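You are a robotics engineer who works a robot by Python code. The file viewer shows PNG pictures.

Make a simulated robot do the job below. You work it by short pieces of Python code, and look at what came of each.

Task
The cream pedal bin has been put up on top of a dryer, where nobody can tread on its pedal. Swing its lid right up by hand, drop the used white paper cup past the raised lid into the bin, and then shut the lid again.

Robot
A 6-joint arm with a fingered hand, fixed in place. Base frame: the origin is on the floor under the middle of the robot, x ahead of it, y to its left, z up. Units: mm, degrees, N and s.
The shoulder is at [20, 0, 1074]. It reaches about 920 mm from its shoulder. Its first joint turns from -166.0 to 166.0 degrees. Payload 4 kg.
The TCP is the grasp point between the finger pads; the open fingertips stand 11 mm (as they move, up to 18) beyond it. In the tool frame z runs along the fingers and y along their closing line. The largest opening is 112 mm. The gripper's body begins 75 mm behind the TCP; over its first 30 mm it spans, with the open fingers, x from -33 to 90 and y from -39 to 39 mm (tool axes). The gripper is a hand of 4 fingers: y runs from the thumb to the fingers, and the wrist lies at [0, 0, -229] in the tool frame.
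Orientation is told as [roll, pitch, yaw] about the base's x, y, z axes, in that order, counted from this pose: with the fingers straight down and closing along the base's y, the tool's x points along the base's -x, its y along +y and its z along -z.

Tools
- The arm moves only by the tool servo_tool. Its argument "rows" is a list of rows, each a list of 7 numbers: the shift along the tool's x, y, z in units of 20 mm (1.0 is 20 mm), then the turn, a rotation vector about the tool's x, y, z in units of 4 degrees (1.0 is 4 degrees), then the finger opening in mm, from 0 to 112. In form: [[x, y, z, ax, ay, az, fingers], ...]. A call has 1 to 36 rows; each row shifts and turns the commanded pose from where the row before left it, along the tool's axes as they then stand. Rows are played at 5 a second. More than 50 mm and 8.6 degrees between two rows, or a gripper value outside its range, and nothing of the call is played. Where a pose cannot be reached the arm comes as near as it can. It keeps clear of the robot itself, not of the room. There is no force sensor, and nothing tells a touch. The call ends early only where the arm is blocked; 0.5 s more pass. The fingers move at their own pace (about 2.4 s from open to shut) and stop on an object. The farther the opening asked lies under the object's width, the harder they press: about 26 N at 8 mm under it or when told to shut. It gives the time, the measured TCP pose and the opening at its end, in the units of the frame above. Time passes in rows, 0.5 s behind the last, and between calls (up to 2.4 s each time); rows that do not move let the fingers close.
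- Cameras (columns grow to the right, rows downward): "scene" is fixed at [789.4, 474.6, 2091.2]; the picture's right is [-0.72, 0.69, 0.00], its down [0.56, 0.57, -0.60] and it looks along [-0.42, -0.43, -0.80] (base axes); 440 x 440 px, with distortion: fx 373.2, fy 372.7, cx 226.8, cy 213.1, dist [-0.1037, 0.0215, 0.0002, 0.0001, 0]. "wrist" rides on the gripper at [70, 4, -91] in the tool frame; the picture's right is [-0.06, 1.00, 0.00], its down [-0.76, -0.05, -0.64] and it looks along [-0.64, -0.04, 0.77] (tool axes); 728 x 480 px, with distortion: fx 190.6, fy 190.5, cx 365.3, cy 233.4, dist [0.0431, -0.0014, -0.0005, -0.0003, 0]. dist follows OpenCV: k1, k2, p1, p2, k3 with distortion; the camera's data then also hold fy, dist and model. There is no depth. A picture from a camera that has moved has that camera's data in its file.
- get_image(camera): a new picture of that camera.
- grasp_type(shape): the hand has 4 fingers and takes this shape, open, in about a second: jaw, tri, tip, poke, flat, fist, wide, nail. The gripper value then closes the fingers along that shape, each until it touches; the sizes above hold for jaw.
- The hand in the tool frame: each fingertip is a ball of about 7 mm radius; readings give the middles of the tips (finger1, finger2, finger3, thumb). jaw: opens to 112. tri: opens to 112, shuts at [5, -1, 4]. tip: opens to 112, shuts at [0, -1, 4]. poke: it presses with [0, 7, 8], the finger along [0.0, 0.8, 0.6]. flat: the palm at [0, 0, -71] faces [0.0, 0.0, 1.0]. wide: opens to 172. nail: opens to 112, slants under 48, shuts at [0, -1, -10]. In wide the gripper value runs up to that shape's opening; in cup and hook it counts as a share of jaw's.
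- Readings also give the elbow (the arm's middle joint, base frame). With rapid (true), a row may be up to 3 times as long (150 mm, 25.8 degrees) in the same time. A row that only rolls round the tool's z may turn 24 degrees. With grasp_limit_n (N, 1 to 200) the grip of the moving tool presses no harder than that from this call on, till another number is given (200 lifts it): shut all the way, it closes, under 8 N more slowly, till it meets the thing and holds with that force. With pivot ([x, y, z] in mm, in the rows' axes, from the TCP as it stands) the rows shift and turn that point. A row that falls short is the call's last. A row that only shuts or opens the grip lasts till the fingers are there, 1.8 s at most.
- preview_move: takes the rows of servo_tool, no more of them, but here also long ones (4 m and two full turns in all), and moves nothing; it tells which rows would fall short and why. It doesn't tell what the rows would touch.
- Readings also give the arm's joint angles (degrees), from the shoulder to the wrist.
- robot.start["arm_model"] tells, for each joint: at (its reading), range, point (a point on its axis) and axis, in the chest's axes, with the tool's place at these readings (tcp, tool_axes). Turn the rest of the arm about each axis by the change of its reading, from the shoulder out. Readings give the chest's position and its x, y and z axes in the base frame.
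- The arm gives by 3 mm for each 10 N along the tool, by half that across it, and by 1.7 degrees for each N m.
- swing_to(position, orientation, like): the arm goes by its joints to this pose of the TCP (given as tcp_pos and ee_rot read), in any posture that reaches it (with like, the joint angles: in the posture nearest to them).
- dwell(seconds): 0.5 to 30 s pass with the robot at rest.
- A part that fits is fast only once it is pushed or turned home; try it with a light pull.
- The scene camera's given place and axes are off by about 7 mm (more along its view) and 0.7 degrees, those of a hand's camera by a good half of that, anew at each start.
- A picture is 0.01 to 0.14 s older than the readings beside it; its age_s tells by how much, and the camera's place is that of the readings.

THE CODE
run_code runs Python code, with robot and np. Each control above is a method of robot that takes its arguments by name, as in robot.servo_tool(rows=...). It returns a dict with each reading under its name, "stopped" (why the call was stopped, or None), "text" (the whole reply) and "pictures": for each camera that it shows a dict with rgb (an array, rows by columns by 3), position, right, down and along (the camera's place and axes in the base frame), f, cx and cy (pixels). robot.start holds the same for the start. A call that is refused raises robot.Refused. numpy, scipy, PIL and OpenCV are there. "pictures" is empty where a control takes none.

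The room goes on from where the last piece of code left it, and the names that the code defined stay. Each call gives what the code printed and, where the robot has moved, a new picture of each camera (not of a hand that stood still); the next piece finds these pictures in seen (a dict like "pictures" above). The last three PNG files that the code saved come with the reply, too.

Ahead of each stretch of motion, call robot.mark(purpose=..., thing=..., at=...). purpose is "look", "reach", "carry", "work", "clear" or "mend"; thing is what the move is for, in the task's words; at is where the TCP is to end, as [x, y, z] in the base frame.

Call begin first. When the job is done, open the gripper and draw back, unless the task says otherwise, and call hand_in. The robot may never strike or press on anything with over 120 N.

Request:
begin()

```text
The code runs in /workdir/runs/start0.
time_s: 0.0
tcp_pos: [286.8, 53.1, 1290.9]
ee_rot: [0.0, -0.1, 0.0]
finger_gap: 112.1
shape: jaw
fingertips: [[18.9, 61.9, 4.5], [-0.3, 61.5, 5.3], [-19.1, 61.5, 5.4], [-0.1, -63.5, 3.0]]
joint angles: [-11.3, -9.4, 0.0, 95.8, -0.1, 93.5, -78.6]
elbow: [-6.2, -5.7, 1464.2]
chest position: [0.1, 0.5, 1073.9]
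chest axes: [[1.0, 0.0, 0.0], [0.0, 1.0, 0.0], [0.0, 0.0, 1.0]]
at 0 s; pictures: scene, wrist
```

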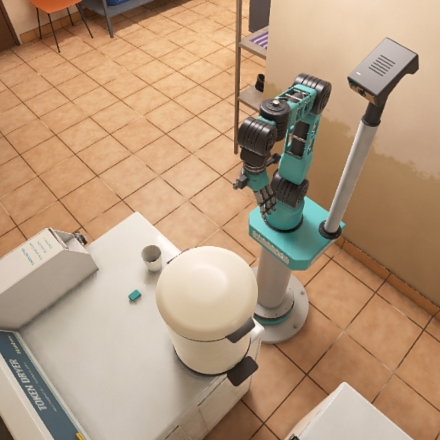

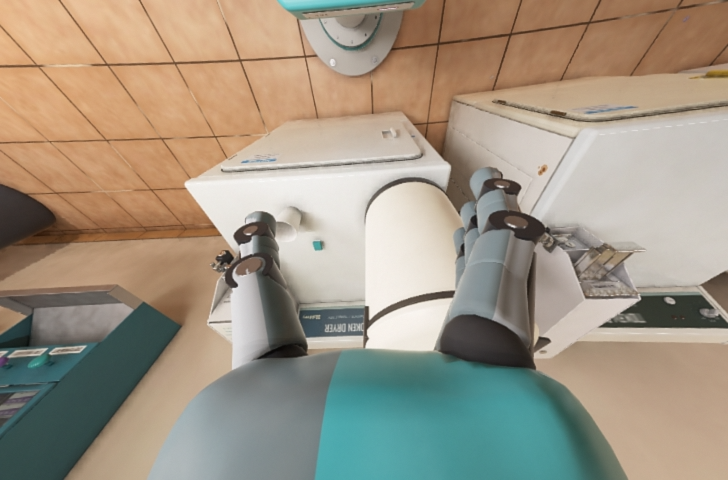

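```python
import cv2, pickle
from PIL import Image
print(robot.start.keys())
print(robot.start['text'])
print(robot.start['arm_model'])
P0=robot.start['pictures']
for k,v in P0.items():
    print(k,{a:b for a,b in v.items() if a!='rgb'})
def crop(p,box,s,name):
    im=Image.fromarray(p['rgb']).crop(box); im=im.resize((int(im.width*s),int(im.height*s)),Image.BICUBIC); im.save(name)
crop(P0['scene'],(110,210,290,400),6,'a.png')
crop(P0['wrist'],(180,100,580,380),3,'b.png')
crop(P0['scene'],(0,0,440,440),2.5,'c.png')
```

```text
dict_keys(['stopped', 'text', 'time_s', 'tcp_pos', 'ee_rot', 'finger_gap', 'shape', 'fingertips', 'joint angles', 'elbow', 'chest position', 'chest axes', 'pictures', 'arm_model'])
time_s: 0.0
tcp_pos: [286.8, 53.1, 1290.9]
ee_rot: [0.0, -0.1, 0.0]
finger_gap: 112.1
shape: jaw
fingertips: [[18.9, 61.9, 4.5], [-0.3, 61.5, 5.3], [-19.1, 61.5, 5.4], [-0.1, -63.5, 3.0]]
joint angles: [-11.3, -9.4, 0.0, 95.8, -0.1, 93.5, -78.6]
elbow: [-6.2, -5.7, 1464.2]
chest position: [0.1, 0.5, 1073.9]
chest axes: [[1.0, 0.0, 0.0], [0.0, 1.0, 0.0], [0.0, 0.0, 1.0]]
{'at': [-11.26, -9.36, 0.0, 95.81, -0.12, 93.52, -78.63], 'range': [[-164.0, 164.0], [-84.0, 118.0], [0.0, 0.0], [2.0, 147.0], [-84.0, 84.0], [-115.0, 115.0], [-172.0, 172.0]], 'point': [[20.0, 0.0, -164.7], [20.0, 0.0, 0.0], [1.4, -3.7, 115.0], [-5.9, -5.2, 389.4], [211.0, 38.0, 440.4], [287.0, 53.3, 445.2], [287.0, 53.3, 375.2]], 'axis': [[0.0, 0.0, -1.0], [-0.1952, 0.9808, 0.0], [0.0, 0.0, 0.0], [-0.1952, 0.9808, 0.0], [0.0607, 0.0121, -0.9981], [-0.1972, 0.9804, -0.0001], [0.0004, 0.0, -1.0]], 'slides': [False, False, False, False, False, False, False], 'tcp': [287.1, 53.3, 216.5], 'tool_axes': [[-1.0, 0.0, -0.0004], [0.0, 1.0, 0.0], [0.0004, 0.0, -1.0]]}
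scene {'position': array([ 789.4,  474.6, 2091.2]), 'right': array([-0.7192,  0.6948,  0.    ]), 'down': array([ 0.555 ,  0.5745, -0.6016]), 'along': array([-0.418 , -0.4327, -0.7988]), 'f': 373.2, 'cx': 226.8, 'cy': 213.1, 'fy': 372.7, 'dist': array([-1.037e-01,  2.150e-02,  2.000e-04,  1.000e-04,  0.000e+00]), 'model': 'radial', 'age_s': 0.05}
wrist {'position': array([ 215.5,   57.4, 1380.7]), 'right': array([6.40e-02, 9.98e-01, 8.00e-04]), 'down': array([ 0.7638, -0.0495,  0.6435]), 'along': array([ 0.6423, -0.0405, -0.7654]), 'f': 190.6, 'cx': 365.3, 'cy': 233.4, 'fy': 190.5, 'dist': array([ 0.0431, -0.0014, -0.0005, -0.0003,  0.    ]), 'model': 'radial', 'age_s': 0.02}
at 0 s; pictures: a.png, b.png, c.png
```

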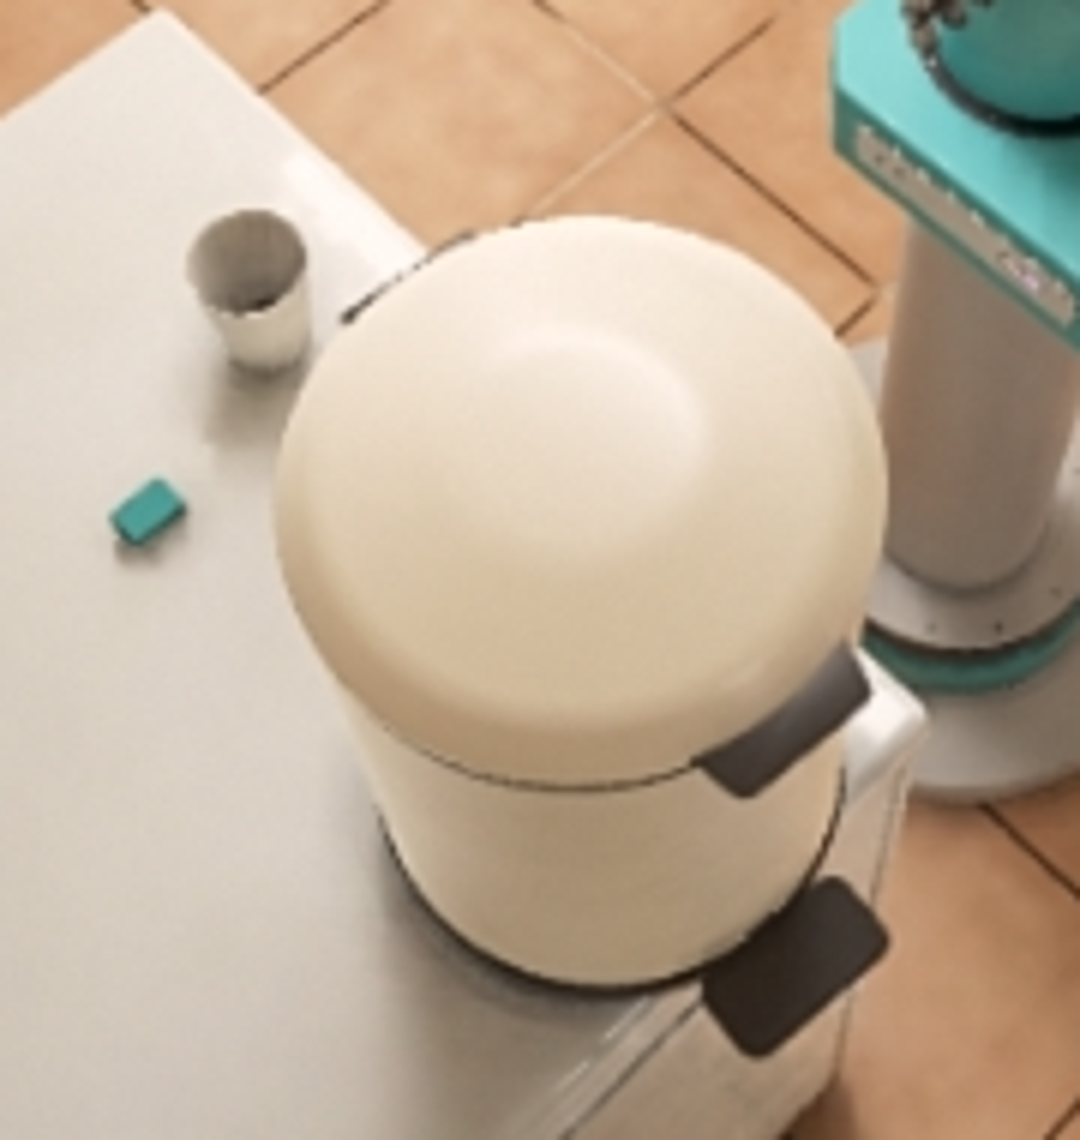

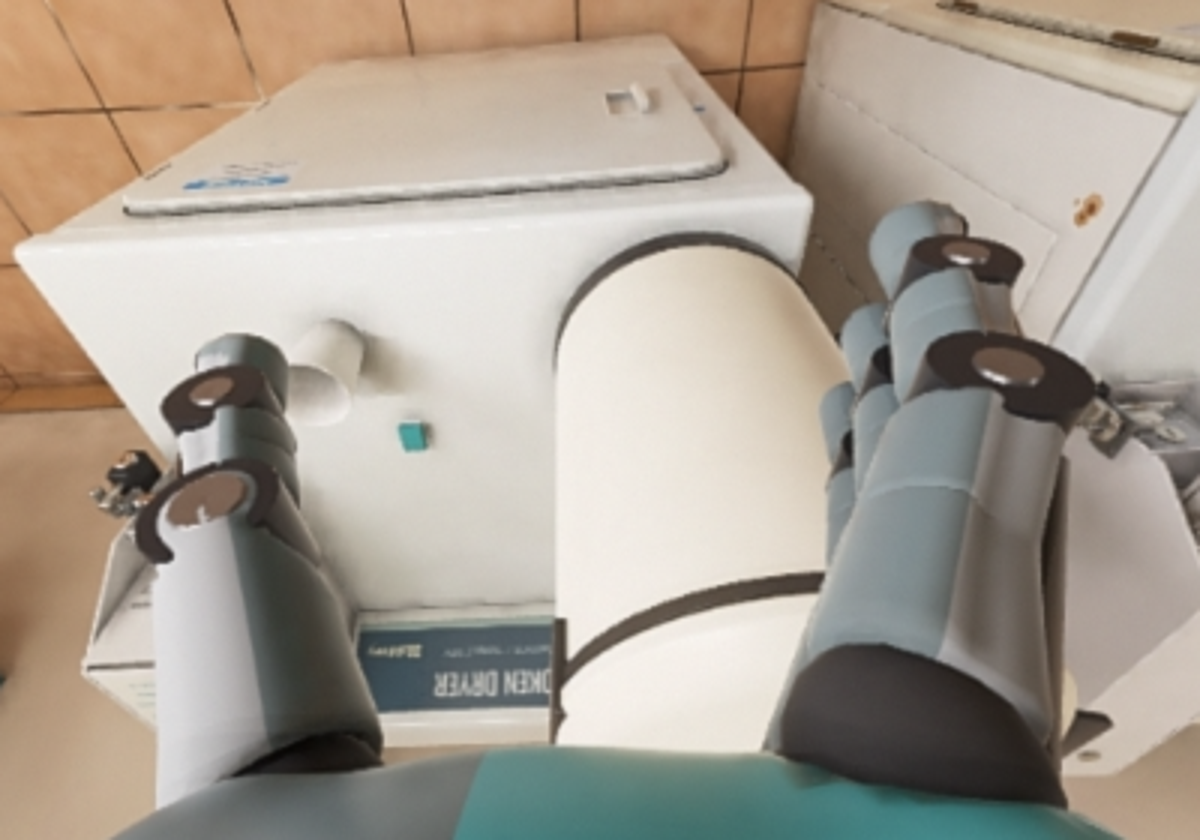

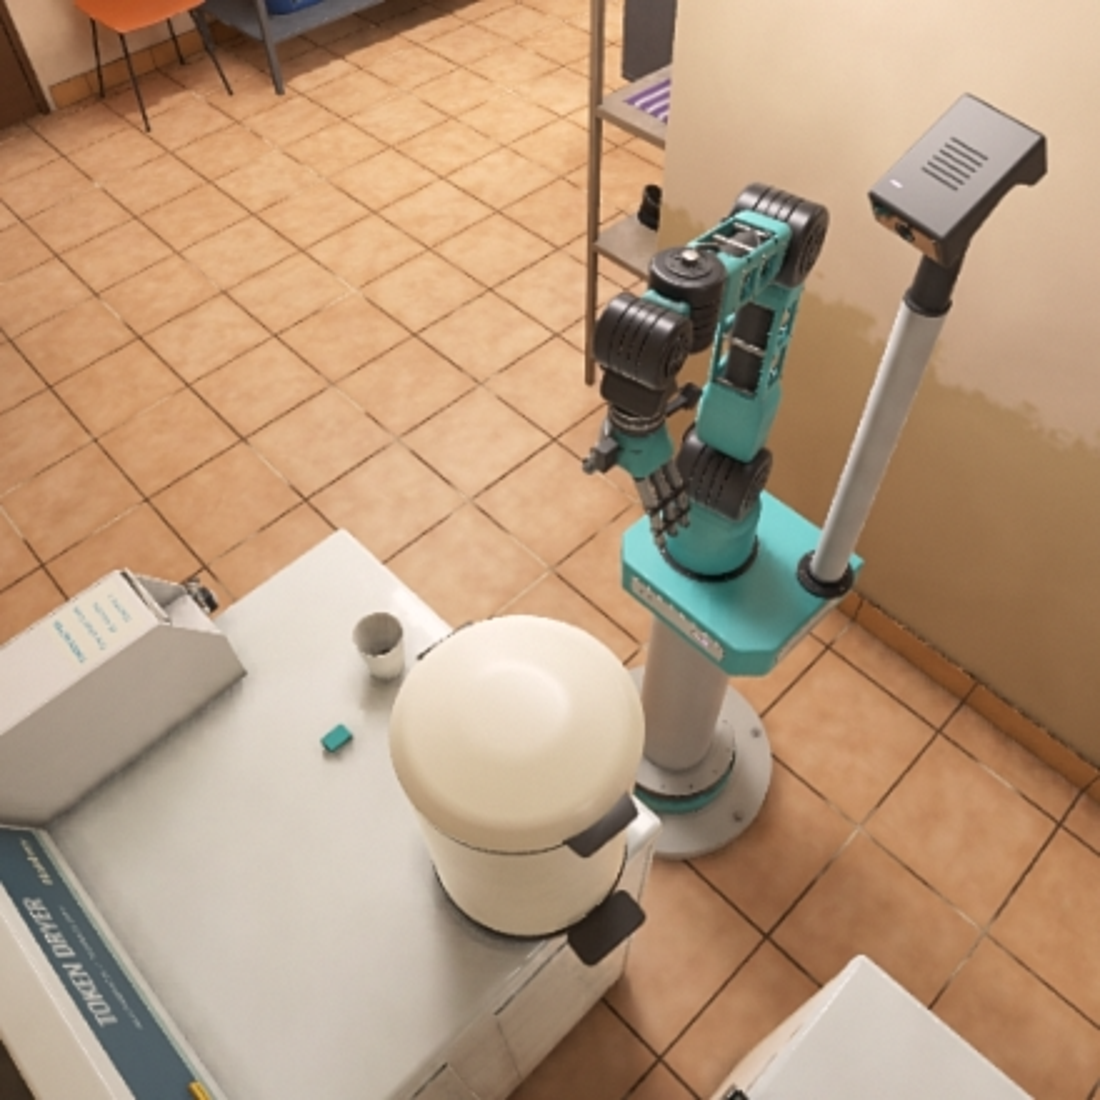

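```python
from scipy.spatial.transform import Rotation as Rot
from scipy.optimize import least_squares
np.set_printoptions(precision=2,suppress=True)
def KD(p):
    return np.array([[p['f'],0,p['cx']],[0,p.get('fy',p['f']),p['cy']],[0,0,1.]]),np.array(p['dist'],float)
def CR(p):
    M=np.array([p['right'],p['down'],p['along']],float)
    u,s,vt=np.linalg.svd(M); return u@vt
def ray(p,uv):
    K,D=KD(p)
    x=cv2.undistortPointsIter(np.array(uv,float).reshape(-1,1,2),K,D,None,None,(3,100,1e-9)).reshape(-1,2)
    d=np.c_[x,np.ones(len(x))]@CR(p); d/=np.linalg.norm(d,axis=1)[:,None]
    return d[0] if np.ndim(uv)==1 else d
def proj(p,X):
    K,D=KD(p); X=np.array(X,float)
    c=(X.reshape(-1,3)-p['position'])@CR(p).T
    o=cv2.projectPoints(c,np.zeros(3),np.zeros(3),K,D)[0].reshape(-1,2)
    return o[0] if X.ndim==1 else o
def onz(p,uv,z):
    d=ray(p,uv); o=np.array(p['position']); return o+d*((z-o[2])/d[...,2])[...,None]
def tri(obs):
    A=np.zeros((3,3));b=np.zeros(3)
    for p,uv in obs:
        d=ray(p,uv);M=np.eye(3)-np.outer(d,d);A+=M;b+=M@p['position']
    X=np.linalg.solve(A,b)
    return X,[np.round(proj(p,X)-uv,1) for p,uv in obs]
S,W=P0['scene'],P0['wrist']
sa=lambda x,y:np.array([110+(x+.5)/6-.5,210+(y+.5)/6-.5])
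wb=lambda x,y:np.array([180+(x+.5)/3-.5,100+(y+.5)/3-.5])
print('eraser',tri([(S,sa(148,508)),(W,wb(412,437))]))
print('corner -y',tri([(S,sa(160,10)),(W,wb(16,250))]))
print('corner +y',tri([(S,sa(925,712)),(W,wb(812,197))]))
print('cup rim',tri([(S,sa(247,261)),(W,wb(314,396))]))
print('tab far corner',tri([(S,sa(742,798)),(W,wb(1113,720))]))
print('tab near corner',tri([(S,sa(870,695)),(W,wb(1113,720))]))
print('hinge near',tri([(S,sa(470,235)),(W,wb(556,715))]))
crop(W,(340,260,580,380),6,'a.png')
crop(W,(250,185,350,265),10,'b.png')
crop(S,(130,230,200,290),14,'c.png')
```

```text
eraser (array([ 644.17, -130.48,  919.06]), [array([-0.1, -0.1]), array([ 0.1, -0. ])])
corner -y (array([ 420.32, -436.29,  891.99]), [array([0.1, 0.2]), array([-0.5,  0. ])])
corner +y (array([408.25, 255.15, 906.63]), [array([0.5, 0. ]), array([-0.6,  0.4])])
cup rim (array([ 521.69, -175.78,  993.28]), [array([0.3, 0.4]), array([-0.6,  0.2])])
tab far corner (array([ 579.09,  310.54, 1248.59]), [array([10.1,  1.4]), array([-16.6,   3.9])])
tab near corner (array([ 532.23,  301.64, 1260.67]), [array([0.5, 0.1]), array([-1. ,  0.2])])
hinge near (array([ 509.69,   39.02, 1264.41]), [array([-0.2, -0.2]), array([ 0.6, -0.3])])
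at 0 s; pictures: a.png, b.png, c.png
```

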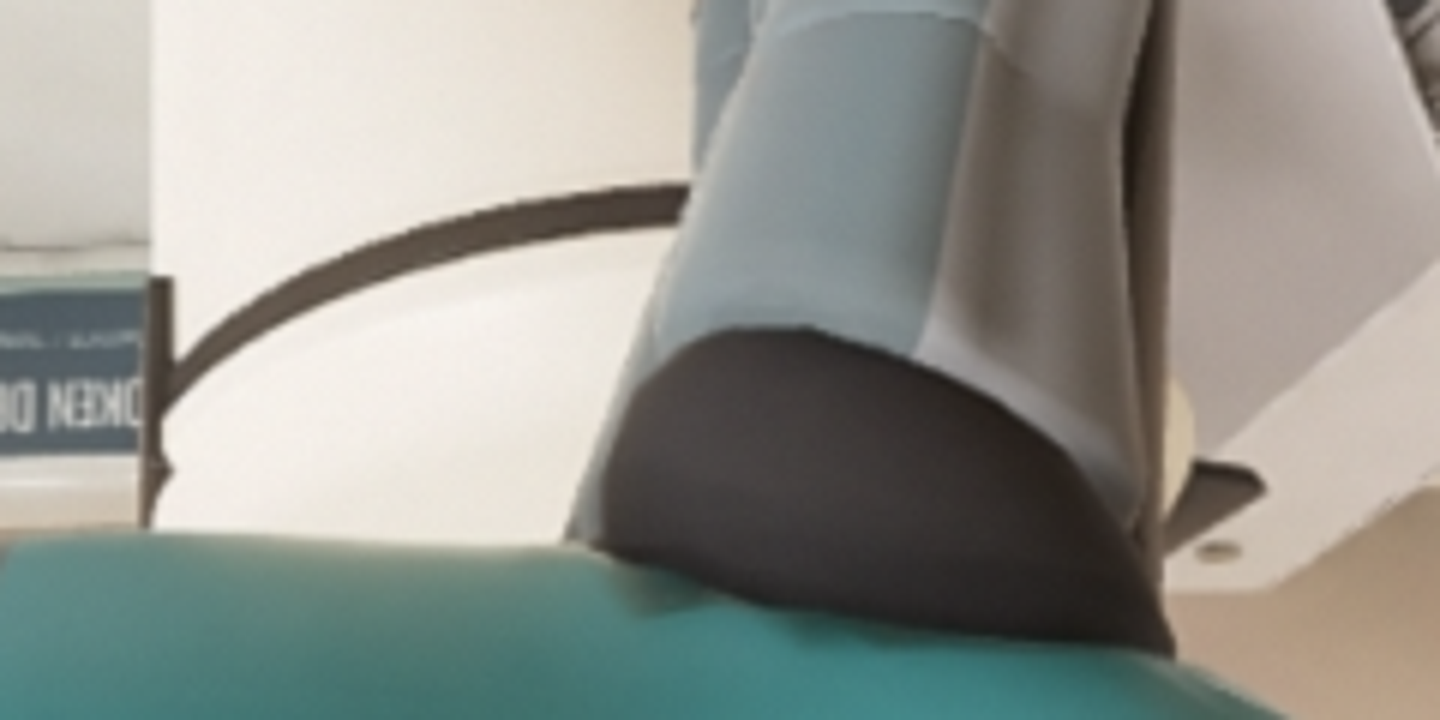

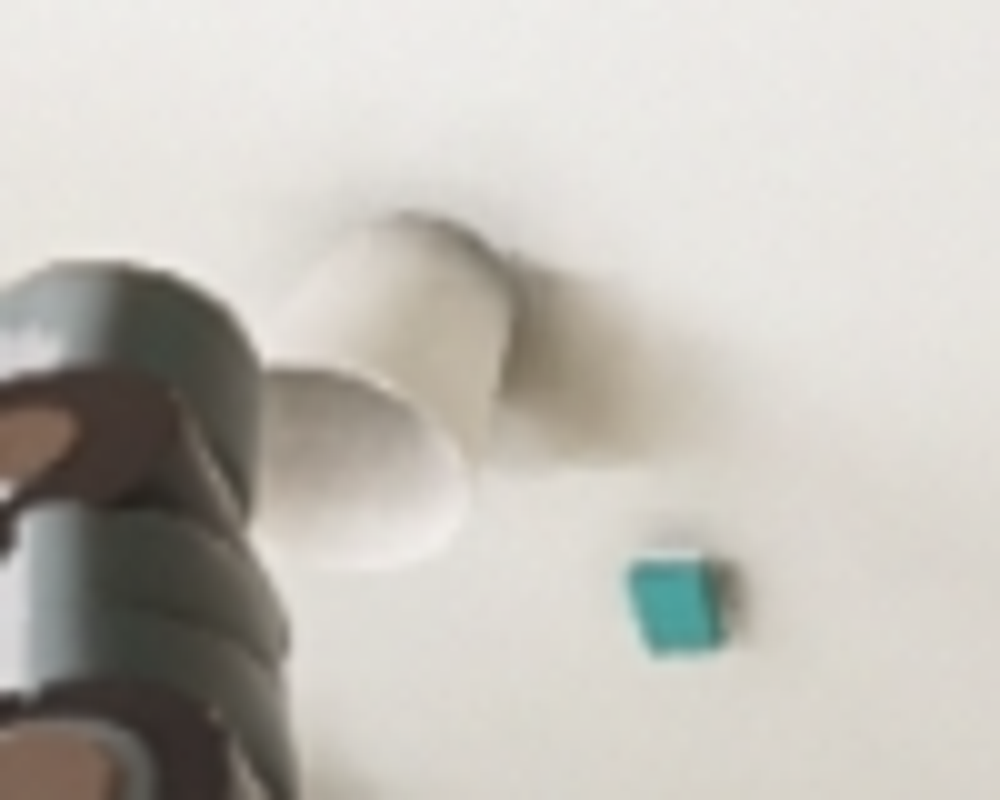

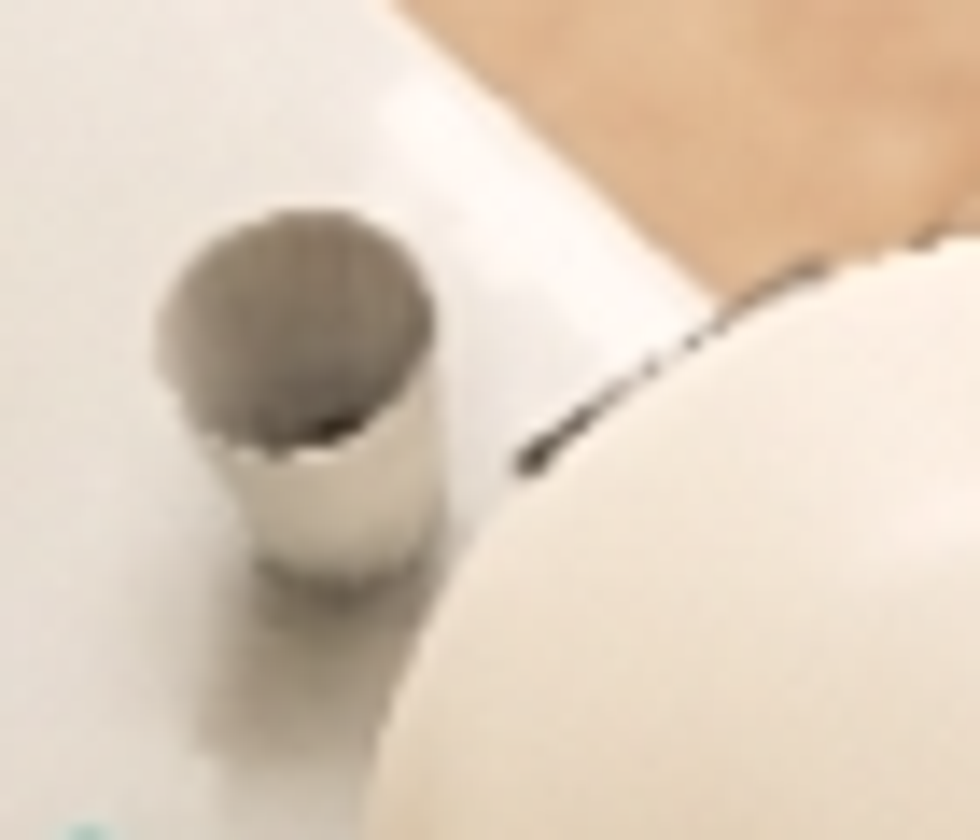

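```python
wc=lambda x,y:np.array([340+(x+.5)/6-.5,260+(y+.5)/6-.5])
def fitcirc(obs,x0,fixz=None):
    def res(q):
        z=q[2] if fixz is None else fixz
        t=np.linspace(0,2*np.pi,1440)
        C=np.c_[q[0]+q[3]*np.cos(t),q[1]+q[3]*np.sin(t),np.full_like(t,z)]
        r=[]
        for p,uvs in obs:
            pc=proj(p,C); cen=pc.mean(0)
            for uv in uvs:
                X=onz(p,np.array(uv),z)
                s=np.sign(np.hypot(X[0]-q[0],X[1]-q[1])-q[3])
                # closest dist to polyline
                a=pc[:-1];b=pc[1:];ab=b-a;tt=np.clip(((uv-a)*ab).sum(1)/((ab*ab).sum(1)+1e-12),0,1)
                r.append(s*np.min(np.linalg.norm(a+tt[:,None]*ab-uv,axis=1)))
        return r
    o=least_squares(res,x0,diff_step=1e-3); return o.x,np.round(o.fun,1)
# lid lower edge
print('lid edge',fitcirc([(S,[sa(400,722),sa(470,768),sa(540,787),sa(600,789),sa(680,770)]),(W,[wc(172,412),wc(250,340),wc(350,291),wc(480,247),wc(600,229),wc(675,225)])],[550,160,1250,120]))
print('foot',fitcirc([(S,[sa(378,822),sa(420,895),sa(500,965),sa(600,997),sa(680,985),sa(835,840),sa(845,780)]),(W,[wb(555,350),wb(570,300),wb(620,255),wb(690,232),wb(750,240),wb(795,272)])],[550,160,905,120]))
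sc=lambda x,y:np.array([130+(x+.5)/14-.5,230+(y+.5)/14-.5])
wd=lambda x,y:np.array([250+(x+.5)/10-.5,185+(y+.5)/10-.5])
print('cup rim',fitcirc([(S,[sc(155,340),sc(200,255),sc(310,205),sc(400,240),sc(438,320),sc(390,410),sc(290,458),sc(195,425)]),(W,[wd(270,365),wd(340,365),wd(420,395),wd(470,470),wd(440,545),wd(360,570),wd(280,550)])],[520,-176,993,35]))
print('cup foot',fitcirc([(S,[sc(255,555),sc(300,583),sc(350,585),sc(410,560),sc(440,510)]),(W,[wd(370,225),wd(420,220),wd(480,250),wd(515,300)])],[520,-176,905,25]))
for z in (1250,1260):
  print(z,'tab',[onz(S,sa(*u),z) for u in [(692,762),(742,798),(870,695),(845,645)]])
  print(z,'hinge',[onz(S,sa(*u),z) for u in [(345,320),(470,235)]])
print('pedal',[onz(S,sa(*u),925) for u in [(700,990),(755,1060),(892,945),(835,875)]])
```

```text
lid edge (array([ 548.57,  159.07, 1254.32,  124.29]), array([-1.1,  0.2,  0.6,  0.5, -0.3, -0. ,  0.3,  0.1,  0.6, -0.2, -0.8]))
foot (array([549.2 , 157.45, 919.78, 124.15]), array([ 1.1, -0.4, -0.6,  0.2, -0. ,  0.1, -0.4, -0.5,  0.1, -0.2,  0.3,
        0.2,  0. ]))
cup rim (array([ 521.18, -178.32,  991.73,   35.12]), array([-0. , -0.2,  0.3, -0.2, -0.2, -0.4,  0.2, -0.2, -0.3,  0.1,  0.7,
        0.1, -0.3,  0.3,  0.3]))
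cup foot (array([ 523.1 , -179.61,  909.04,   26.45]), array([ 0. , -0. , -0.1,  0.1, -0. , -0.1,  0.2, -0.1,  0. ]))
1250 tab [array([ 597.38,  269.64, 1250.  ]), array([ 593.47,  292.73, 1250.  ]), array([ 529.68,  298.45, 1250.  ]), array([ 521.98,  277.58, 1250.  ])]
1250 hinge [array([ 571.46,   27.75, 1250.  ]), array([ 504.85,   32.46, 1250.  ])]
1260 tab [array([ 599.66,  272.08, 1260.  ]), array([ 595.79,  294.89, 1260.  ]), array([ 532.77,  300.54, 1260.  ]), array([ 525.16,  279.93, 1260.  ])]
1260 hinge [array([ 574.05,   33.06, 1260.  ]), array([ 508.23,   37.71, 1260.  ])]
pedal [array([601.27, 277.45, 925.  ]), array([605.22, 320.44, 925.  ]), array([516.48, 329.01, 925.  ]), array([511.72, 284.27, 925.  ])]
at 0 s; pictures: none, as the robot has not moved
```

```python
AM=robot.start['arm_model']; CH=np.array([0.,0.,1074.])
def FK(q,allp=False):
    R=np.eye(3);t=np.zeros(3);pts=[]
    for i in range(7):
        a=np.array(AM['axis'][i],float);p=np.array(AM['point'][i],float)
        pts.append(R@p+t+CH)
        if np.linalg.norm(a)<.5: continue
        Ri=Rot.from_rotvec(a/np.linalg.norm(a)*np.radians(q[i]-AM['at'][i])).as_matrix()
        t=t+R@(p-Ri@p);R=R@Ri
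    P=R@np.array(AM['tcp'])+t+CH; Q=R@np.array(AM['tool_axes']).T
    return (P,Q,pts) if allp else (P,Q)
idx=[0,1,3,4,5,6]
def IK(P,R,q0):
    lo=np.array(AM['range'])[idx,0];hi=np.array(AM['range'])[idx,1]
    def f(x):
        q=np.zeros(7);q[idx]=x;p,r=FK(q)
        return np.r_[p-P,200*Rot.from_matrix(r.T@R).as_rotvec()]
    o=least_squares(f,np.clip(np.array(q0,float)[idx],lo+.01,hi-.01),bounds=(lo,hi));q=np.zeros(7);q[idx]=o.x
    return q,np.linalg.norm(o.fun)
R0=np.diag([-1.,1,-1])
def rpy2R(e): return Rot.from_euler('xyz',e,degrees=True).as_matrix()@R0
def R2rpy(R): return Rot.from_matrix(R@R0.T).as_euler('xyz',degrees=True)
yaw=np.radians(5)
F=np.array([np.sin(yaw),np.cos(yaw),0]);A=np.array([np.cos(yaw),-np.sin(yaw),0]);Z=np.array([0,0,1.])
C=np.array([548.8,158.5,0])
def loc(X): X=np.array(X)-C; return np.array([X@A,X@F,X@Z]).T
def glob(s,f,z): return C+s*A+f*F+z*Z
def ons(p,uv,s):
    d=ray(p,uv);o=np.array(p['position']);return o+d*((s-(o-C)@A)/(d@A))
for u in [(148,278),(174,278),(165,470),(174,470),(143,470),(140,525),(152,525)]:
    print(u,loc(ons(W,wc(*u),-33)),loc(ons(W,wc(*u),33)))
for u in [(1195,462),(1255,467),(1268,487),(1165,552)]:
    print('tab',u,loc(ons(W,wc(*u),-33)),loc(ons(W,wc(*u),33)))
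Rg=np.c_[F,Z,A]
H=glob(0,-125,1258)
q=np.array(AM['at'])
for s in (-120,-25):
    q,e=IK(glob(s,134,1258),Rg,q);print(s,q,e)
for a in range(0,121,15):
    Q=Rot.from_rotvec(A*np.radians(a)).as_matrix()
    P=H+Q@(glob(-25,134,1258)-H)
    q,e=IK(P,Q@Rg,q);print(a,P,q,round(e,2))
crop(W,(350,295,390,355),18,'a.png')
crop(S,(215,305,265,350),20,'b.png')
```

```text
(148, 278) [ -33.   -124.57 1218.42] [  33.   -123.39 1181.51]
(174, 278) [ -33.   -117.54 1218.33] [  33.   -114.76 1181.41]
(165, 470) [ -33.   -120.36 1266.48] [  33.   -118.22 1240.51]
(174, 470) [ -33.   -118.23 1266.46] [  33.   -115.6  1240.49]
(143, 470) [ -33.   -125.57 1266.52] [  33.   -124.62 1240.56]
(140, 525) [ -33.   -126.17 1278.13] [  33.   -125.36 1254.81]
(152, 525) [ -33.   -123.43 1278.12] [  33.   -121.99 1254.79]
tab (1195, 462) [ -33.    125.44 1258.54] [  33.    183.47 1230.76]
tab (1255, 467) [ -33.    138.67 1259.1 ] [  33.    199.72 1231.45]
tab (1268, 487) [ -33.    138.33 1263.42] [  33.    199.3  1236.75]
tab (1165, 552) [ -33.    105.02 1278.01] [  33.    158.42 1254.66]
-120 [-70.86  23.36   0.   116.89  80.85 -10.84  49.38] 2.392057554433192e-13
-25 [-57.32  27.15   0.   105.9   69.02 -18.5   39.6 ] 3.437166923835513e-13
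0 [ 535.57  294.17 1258.  ] [-57.32  27.15   0.   105.9   69.02 -18.5   39.6 ] 0.0
15 [ 534.8   285.38 1325.03] [-56.44  20.85   0.    99.76  64.9  -14.09  42.45] 0.0
30 [ 532.55  259.6  1387.5 ] [-54.26  14.62   0.    95.02  60.74  -9.9   47.05] 0.0
45 [ 528.96  218.6  1441.14] [-50.35   8.33   0.    92.09  55.79  -5.91  53.6 ] 0.0
60 [ 524.29  165.16 1482.3 ] [-43.96   2.02   0.    91.26  49.    -2.16  62.47] 0.0
75 [ 518.84  102.93 1508.17] [-33.81  -3.99   0.    92.61  38.81   1.07  74.13] 0.0
90 [ 513.     36.15 1517.  ] [-18.52  -8.91   0.    95.74  23.55   2.9   88.73] 0.0
105 [ 507.16  -30.62 1508.17] [  1.23 -11.46   0.    99.77   3.76   1.68 104.88] 0.0
120 [ 501.71  -92.85 1482.3 ] [ 20.56 -10.92   0.   104.25 -15.59  -3.21 119.1 ] 0.0
at 0 s; pictures: a.png, b.png
```

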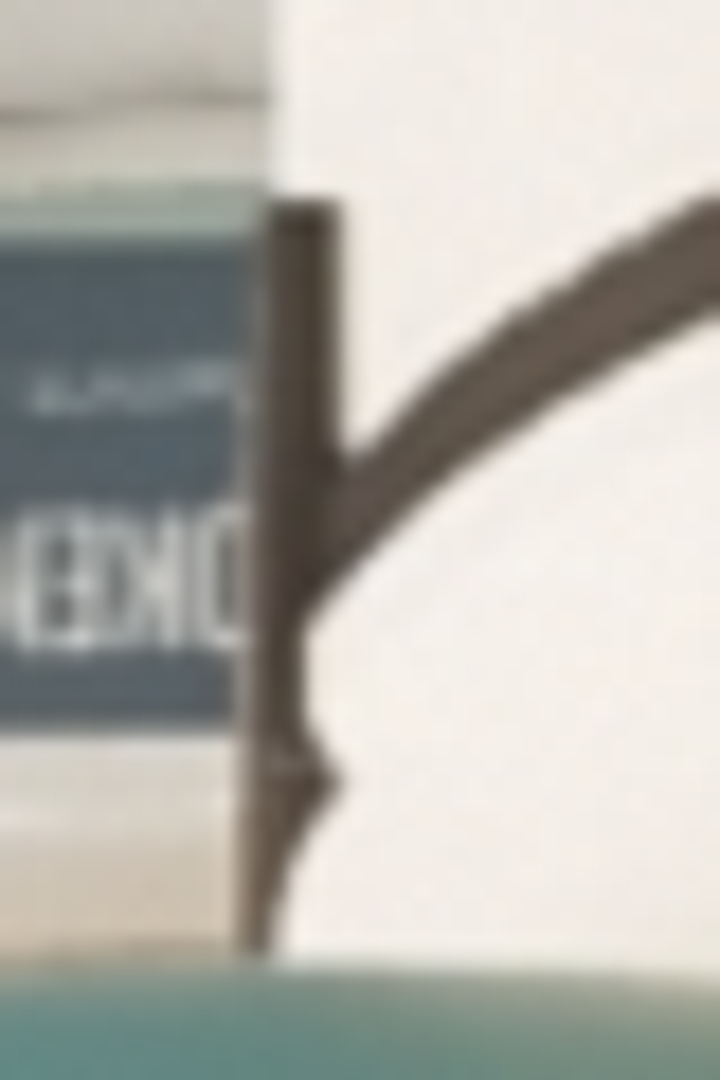

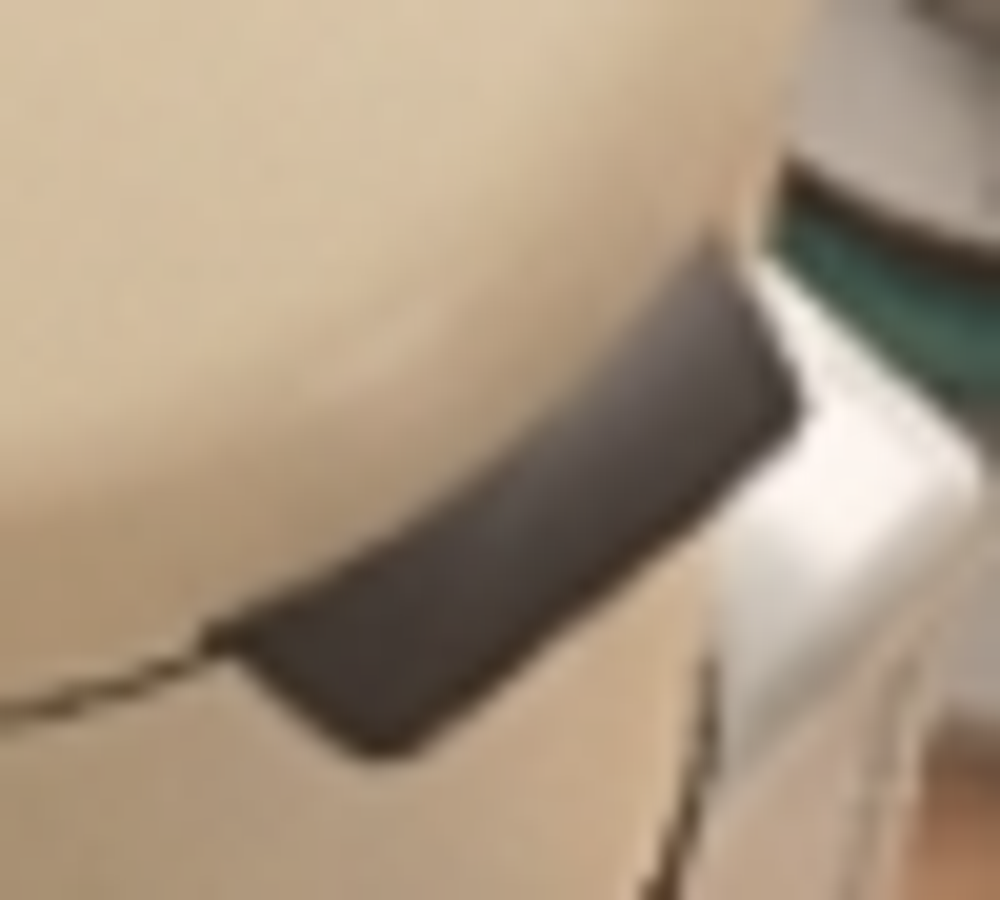

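```python
from scipy.spatial.transform import Slerp
from scipy.interpolate import CubicSpline
cmd={'P':np.array(robot.start['tcp_pos'],float),'R':rpy2R(robot.start['ee_rot']),'q':np.array(robot.start['joint angles'])}
def mkrows(poses):
    P,R=cmd['P'].copy(),cmd['R'].copy();rows=[]
    for p,r,g in poses:
        d=R.T@(p-P);w=np.degrees(Rot.from_matrix(R.T@r).as_rotvec())
        rows.append([*map(float,d/20),*map(float,w/4),float(g)]);P,R=p,r
    return rows
def check(poses,every=3):
    rows=np.array(mkrows(poses));print(len(rows),'rows, max step',np.linalg.norm(rows[:,:3],axis=1).max()*20,np.linalg.norm(rows[:,3:6],axis=1).max()*4)
    q=cmd['q']
    for i,(p,r,g) in enumerate(poses):
        q,e=IK(p,r,q)
        if i%every==0 or i==len(poses)-1 or e>.5: print(i,p,round(g),q.round(0),round(e,1),'elbow',FK(q,True)[2][3].round(0))
    print(robot.preview_move(rows=rows.tolist())['text'])
def go(poses,**k):
    global last
    last=robot.servo_tool(rows=mkrows(poses),**k)
    print(last['text'])
    if last['stopped']:
        cmd['P']=np.array(last['tcp_pos'],float);cmd['R']=rpy2R(last['ee_rot']);print('STOPPED')
    else:
        cmd['P'],cmd['R']=poses[-1][0].copy(),poses[-1][1].copy()
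    cmd['q']=np.array(last['joint angles'])
    print('err',np.array(last['tcp_pos'])-poses[-1][0],np.degrees(Rot.from_matrix(poses[-1][1].T@rpy2R(last['ee_rot'])).as_rotvec()))
    return last
def ease(n,a=.25,b=.25):
    t=(np.arange(n*20)+.5)/(n*20);v=np.minimum(1,np.minimum(t/a if a else 1,(1-t)/b if b else 1));s=np.cumsum(v);return (s/s[-1])[19::20]
def bez(pts,u):
    pts=[np.array(p,float) for p in pts]
    while len(pts)>1: pts=[a*(1-u)+b*u for a,b in zip(pts,pts[1:])]
    return pts[0]
def slerp(Ra,Rb,u): return Ra@Rot.from_rotvec(Rot.from_matrix(Ra.T@Rb).as_rotvec()*np.clip(u,0,1)).as_matrix()
print('pole base',onz(S,np.array([330,229.]),915))
for z in (1400,1500,1600): print(onz(S,np.array([372,115.]),z))
Ppre=glob(-95,136,1260)
poses=[(bez([cmd['P'],[330,230,1285],glob(-160,138,1262),Ppre],u),slerp(cmd['R'],Rg,u),112+(44-112)*min(1,u*1.4)) for u in ease(19,.2,.25)]
check(poses,2)
for p,r,g in poses: print(round(np.hypot(*(p-C)[:2])-124),end=' ')
```

```text
pole base [-58.7  168.94 915.  ]
[-137.54  137.17 1400.  ]
[  -3.43  185.98 1500.  ]
[ 130.67  234.8  1600.  ]
19 rows, max step 31.072344987116814 8.344190600422102
0 [ 287.96   57.82 1290.74] 111 [-14. -10.   0.  96.   8.  93. -83.] 0.0 elbow [  -7.   -7. 1463.]
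2 [ 297.75   93.9  1289.16] 104 [ -33.   -0.    0.   85.   84.   91. -135.] 10.2 elbow [  49.   19. 1463.]
3 [ 306.9   122.9  1287.44] 98 [ -38.    2.    0.   81.   84.   89. -126.] 27.1 elbow [  58.   29. 1461.]
4 [ 317.51  152.02 1285.26] 92 [ -43.    4.    0.   76.   84.   87. -115.] 44.7 elbow [  66.   43. 1459.]
5 [ 328.7   178.51 1282.82] 85 [ -48.    6.    0.   73.   84.   82. -105.] 60.8 elbow [  73.   58. 1456.]
6 [ 340.39  202.4  1280.2 ] 79 [-35. -13.   0. 109.   5.  51. -34.] 0.0 elbow [ -23.  -30. 1461.]
8 [ 365.05  242.4  1274.71] 66 [-48. -11.   0. 114.  21.  31. -23.] 0.0 elbow [  -6.  -29. 1462.]
10 [ 390.96  272.17 1269.36] 53 [-58.  -6.   0. 119.  35.  12.  -7.] 0.0 elbow [  19.   -2. 1464.]
12 [ 417.6   291.85 1264.73] 44 [-65.   3.   0. 121.  50.  -2.  11.] 0.0 elbow [  45.   53. 1460.]
14 [ 443.64  301.44 1261.45] 44 [-67.  14.   0. 119.  65. -11.  31.] 0.0 elbow [  71.  121. 1442.]
16 [ 460.46  302.7  1260.22] 44 [-67.  22.   0. 115.  75. -13.  43.] 0.0 elbow [  89.  165. 1421.]
18 [ 466.01  302.26 1260.  ] 44 [-67.  24.   0. 114.  78. -13.  46.] 0.0 elbow [  95.  178. 1413.]
would fall short: row 2, 3, 4, 5, 6, 7, 8, 9, 10, 11, 12, 13, 14, 15, 16, 17, 18 (row 2: the arm can't take that pose from this posture; short by 4.0 mm and 1.0 degrees; another posture of the arm reaches the last pose)
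fingertips at the last pose, as now bent (base frame): [[473.0, 321.0, 1322.0], [472.0, 302.0, 1322.0], [470.0, 283.0, 1322.0], [469.0, 302.0, 1196.0]]
156 148 135 121 107 97 89 83 78 74 71 67 63 59 53 49 45 43 42
at 0 s; pictures: scene, wrist
```

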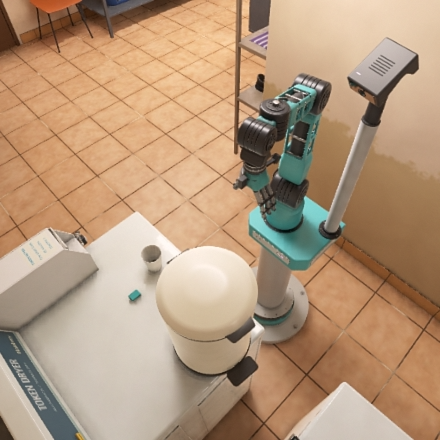

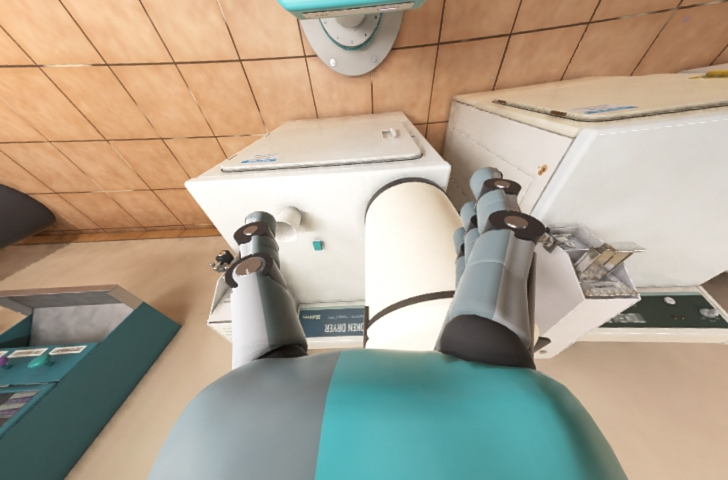

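```python
def handpts(g):
    h=g/2+16
    pts=[[x,y,z] for x in (-28,0,28) for (y,z) in [(h,11),(h+8,-25),(50,-60),(39,-90),(39,-116)]]+[[x,-y,z] for x in (-12,12) for (y,z) in [(h,11),(h+8,-25),(60,-60),(39,-90),(39,-116)]]
    pts+=[[x,90,z] for x in (-28,28) for z in(-30,0)]+[[90,y,z] for y in(-25,25) for z in(-75,-116)]+[[x,y,z] for x in(-45,45) for y in(-45,45) for z in(-160,-229)]
    return np.array(pts,float)
def binclear(p,r,g,top=1305):
    X=p+handpts(g)@r.T;dr=np.hypot(*(X-C)[:,:2].T)-125;dz=X[:,2]-top
    return np.where((dr>0)&(dz>0),np.hypot(dr,dz),np.maximum(dr,dz)).min()
def jpath(qs,us,gs):
    # bezier in joint space, with model offset blended out
    p0,r0=FK(qs[0]);dp=cmd['P']-p0;dR=r0.T@cmd['R'];out=[]
    for u,g in zip(us,gs):
        p,r=FK(bez(qs,u));out.append((p+dp*(1-u),r@slerp(dR,np.eye(3),u),g))
    return out
qa=np.array(AM['at'])
qg,_=IK(Ppre,Rg,[-67,24,0,114,78,-13,46])
q1=np.array([-35,-16,0,108,5,62,-45.]);q2,_=IK(glob(-170,150,1262),Rg,qg);q2=np.array([-68,2,0,124,52,0,15.])
us=ease(19,.2,.25)
poses=jpath([qa,q1,q2,qg],us,[112+(44-112)*min(1,u*1.4) for u in us])
check(poses,2)
print([round(binclear(*p)) for p in poses])
```

```text
19 rows, max step 31.004736557527707 10.240005634986202
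0 [ 287.95   56.28 1290.02] 111 [-12. -10.   0.  96.  -0.  93. -78.] 0.0 elbow [  -8.   -6. 1463.]
2 [ 299.04   82.64 1281.91] 104 [-17. -11.   0.  99.   2.  85. -70.] 0.0 elbow [ -13.  -10. 1463.]
4 [ 325.64  131.74 1263.81] 92 [-27. -11.   0. 104.   8.  70. -55.] 0.0 elbow [ -11.  -16. 1463.]
6 [ 358.51  177.27 1243.72] 79 [-38.  -8.   0. 109.  18.  53. -37.] 0.0 elbow [   5.  -12. 1464.]
8 [ 392.49  211.83 1228.52] 66 [-47.  -4.   0. 113.  30.  36. -18.] 0.0 elbow [  26.    7. 1464.]
10 [ 422.44  237.73 1225.79] 53 [-56.   2.   0. 116.  43.  19.   1.] 0.0 elbow [  48.   40. 1461.]
12 [ 443.54  261.96 1237.  ] 44 [-62.   9.   0. 117.  56.   4.  19.] 0.0 elbow [  65.   85. 1452.]
14 [ 455.74  286.24 1252.59] 44 [-66.  17.   0. 116.  68.  -7.  35.] 0.0 elbow [  80.  135. 1435.]
16 [ 462.98  299.23 1259.11] 44 [-67.  22.   0. 115.  76. -12.  44.] 0.0 elbow [  91.  167. 1419.]
18 [ 466.01  302.26 1260.  ] 44 [-67.  24.   0. 114.  78. -13.  46.] 0.0 elbow [  95.  178. 1413.]
every row is in reach
fingertips at the last pose, as now bent (base frame): [[473.0, 321.0, 1322.0], [471.0, 302.0, 1322.0], [470.0, 283.0, 1322.0], [469.0, 302.0, 1196.0]]
[108, 101, 90, 73, 55, 37, 22, 9, -2, -9, -13, -13, -10, -4, 3, 8, 11, 12, 12]
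at 0 s; pictures: scene, wrist
```

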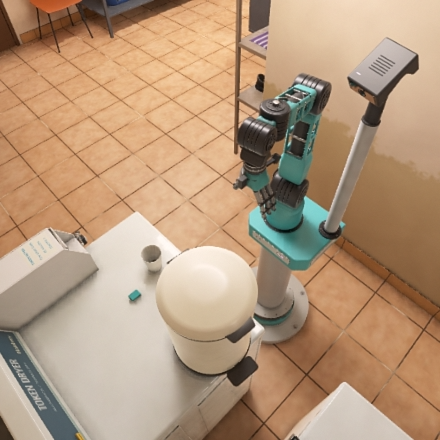

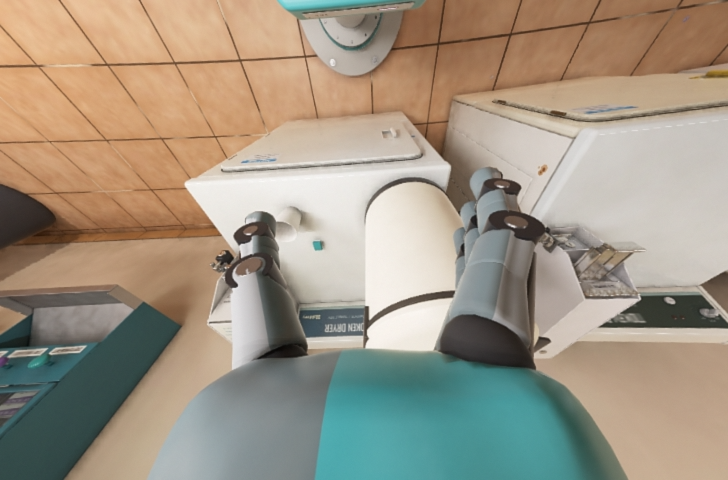

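```python
Ppre=glob(-110,137,1260)
qg,_=IK(Ppre,Rg,[-67,24,0,114,78,-13,46]);print(qg)
q1=np.array([-48,-17,0,106,4,62,-45.]);q2=np.array([-76,6,0,121,58,2,20.])
us=ease(23,.2,.22)
poses=jpath([qa,q1,q2,qg],us,[112+(44-112)*min(1,u*1.6) for u in us])
check(poses,2)
print([round(binclear(*p)) for p in poses])
```

```text
[-69.45  23.76   0.   115.06  79.61 -11.65  47.75]
23 rows, max step 29.72922008104998 8.62954297393792
0 [ 287.37   56.33 1290.59] 111 [-12. -10.   0.  96.  -0.  93. -78.] 0.0 elbow [  -7.   -6. 1463.]
2 [ 292.35   82.24 1287.41] 106 [-18. -10.   0.  97.   4.  88. -75.] 0.0 elbow [ -12.  -10. 1463.]
4 [ 304.    132.78 1278.19] 96 [-27. -11.   0. 101.   5.  78. -62.] 0.0 elbow [ -13.  -17. 1463.]
6 [ 320.69  186.47 1263.64] 84 [-38. -10.   0. 104.  12.  65. -48.] 0.0 elbow [  -3.  -18. 1463.]
8 [ 341.24  229.94 1247.04] 72 [-47.  -7.   0. 108.  21.  51. -32.] 0.0 elbow [  12.   -8. 1464.]
10 [ 364.9   260.44 1232.74] 60 [-55.  -3.   0. 111.  31.  37. -16.] 0.0 elbow [  29.   13. 1464.]
12 [ 388.97  279.24 1226.33] 48 [-62.   2.   0. 114.  42.  24.  -1.] 0.0 elbow [  43.   43. 1461.]
14 [ 409.87  290.84 1230.58] 44 [-67.   7.   0. 115.  54.  11.  14.] 0.0 elbow [  54.   79. 1455.]
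16 [ 425.8   299.46 1242.51] 44 [-70.  13.   0. 116.  64.   1.  28.] 0.0 elbow [  64.  117. 1444.]
18 [ 438.44  305.   1254.3 ] 44 [-70.  19.   0. 116.  73.  -7.  40.] 0.0 elbow [  74.  152. 1429.]
20 [ 447.57  305.35 1259.09] 44 [-70.  23.   0. 115.  78. -11.  46.] 0.0 elbow [  83.  172. 1418.]
22 [ 451.16  304.57 1260.  ] 44 [-69.  24.   0. 115.  80. -12.  48.] 0.0 elbow [  87.  178. 1415.]
every row is in reach
fingertips at the last pose, as now bent (base frame): [[458.0, 323.0, 1322.0], [456.0, 304.0, 1322.0], [455.0, 286.0, 1322.0], [454.0, 305.0, 1196.0]]
[109, 106, 102, 95, 87, 80, 75, 69, 64, 58, 52, 46, 41, 37, 34, 32, 31, 30, 29, 27, 25, 23, 22]
at 0 s; pictures: scene, wrist
```

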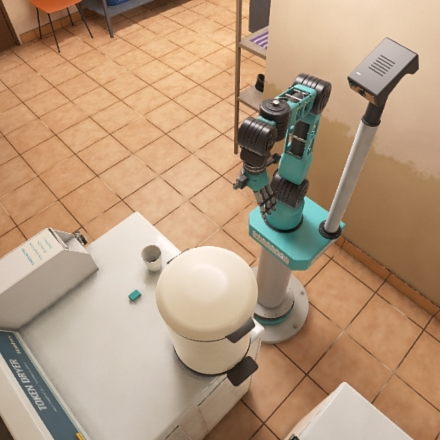

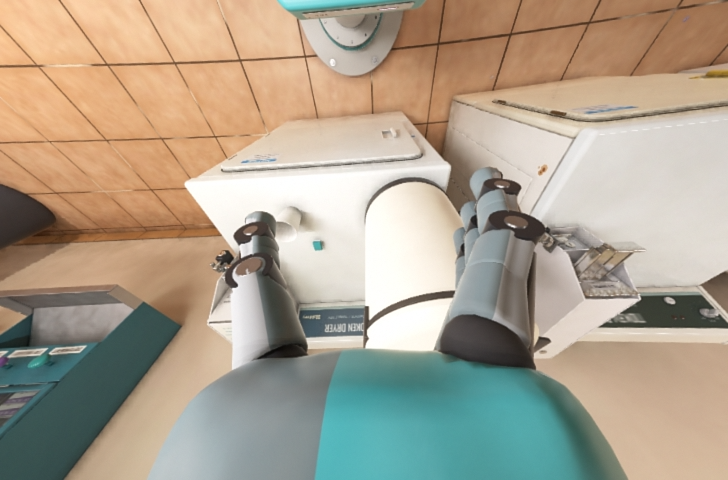

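```python
us=ease(24,.2,.22)
poses=jpath([qa,q1,q2,qg],us,[112+(44-112)*min(1,u*1.6) for u in us])
robot.mark(purpose='reach',thing="pedal bin's lid",at=Ppre.tolist())
r=robot.grasp_type(shape='tip');print(r['text'])
go(poses)
```

```text
time_s: 0.9
tcp_pos: [286.8, 53.1, 1290.9]
ee_rot: [0.0, -0.1, 0.0]
finger_gap: 112.1
shape: tip
fingertips: [[19.1, 84.5, -8.2], [-0.3, 61.5, 5.3], [-18.5, 84.2, -7.8], [-0.1, -63.5, 3.0]]
joint angles: [-11.3, -9.4, 0.0, 95.8, -0.1, 93.5, -78.6]
elbow: [-6.2, -5.7, 1464.2]
chest position: [0.1, 0.5, 1073.9]
chest axes: [[1.0, 0.0, 0.0], [0.0, 1.0, 0.0], [0.0, 0.0, 1.0]]
time_s: 6.0
tcp_pos: [451.1, 305.3, 1260.1]
ee_rot: [89.9, 0.0, -94.9]
finger_gap: 43.6
shape: tip
fingertips: [[18.9, 82.5, -7.1], [-0.2, 28.1, 4.5], [-19.6, 83.1, -6.7], [-0.3, -30.0, 3.0]]
joint angles: [-69.4, 23.7, 0.0, 115.0, 79.3, -11.6, 47.5]
elbow: [86.6, 177.9, 1414.2]
joints allow a turn about the tool's z of: [120.0, -220.0]
chest position: [0.1, 0.4, 1073.9]
chest axes: [[1.0, 0.0, 0.0], [0.0, 1.0, 0.0001], [0.0, -0.0001, 1.0]]
err [-0.06  0.73  0.1 ] [ 0.1  0.1 -0. ]
at 6 s; pictures: scene, wrist
```

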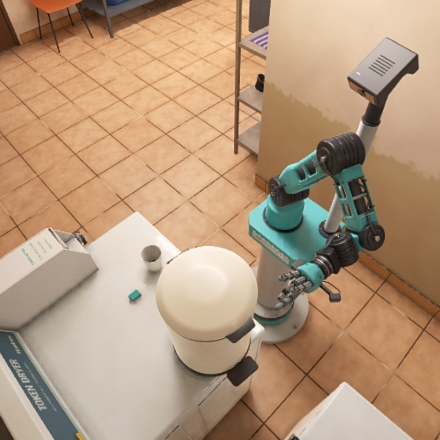

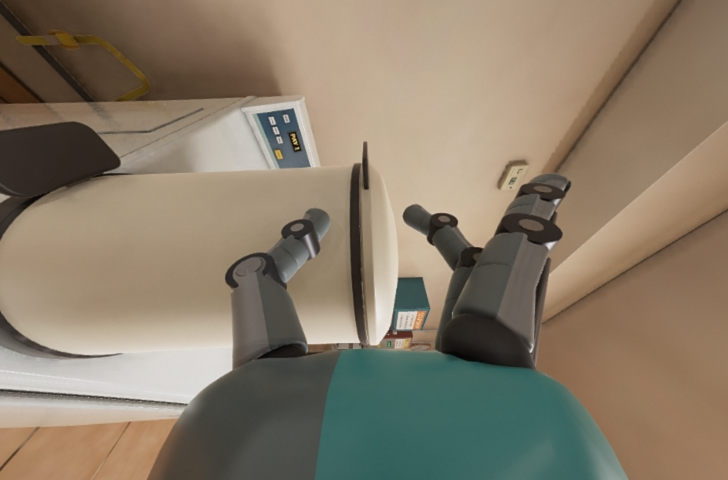

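```python
W1=seen['wrist'];S1=seen['scene']
print({a:b for a,b in W1.items() if a!='rgb'})
crop(W1,(335,130,405,210),14,'a.png')
crop(W1,(280,130,470,360),5,'b.png')
crop(S1,(210,240,370,360),7,'c.png')
Pm=np.array(last['tcp_pos']);Rm=rpy2R(last['ee_rot'])
for t in last['fingertips']: print(proj(W1,Pm+Rm@np.array(t)),proj(S1,Pm+Rm@np.array(t)))
```

```text
{'position': array([ 368.9,  381.9, 1264.1]), 'right': array([-0.  , -0.07,  1.  ]), 'down': array([-0.7 , -0.71, -0.05]), 'along': array([ 0.71, -0.7 , -0.05]), 'f': 190.6, 'cx': 365.3, 'cy': 233.4, 'fy': 190.5, 'dist': array([ 0.04, -0.  , -0.  , -0.  ,  0.  ]), 'model': 'radial', 'age_s': 0.033}
[542.63 195.6 ] [292.46 292.68]
[413.6  220.65] [279.7  299.79]
[508.1  253.03] [280.15 280.39]
[317.61 227.13] [277.36 309.14]
at 6 s; pictures: a.png, b.png, c.png
```

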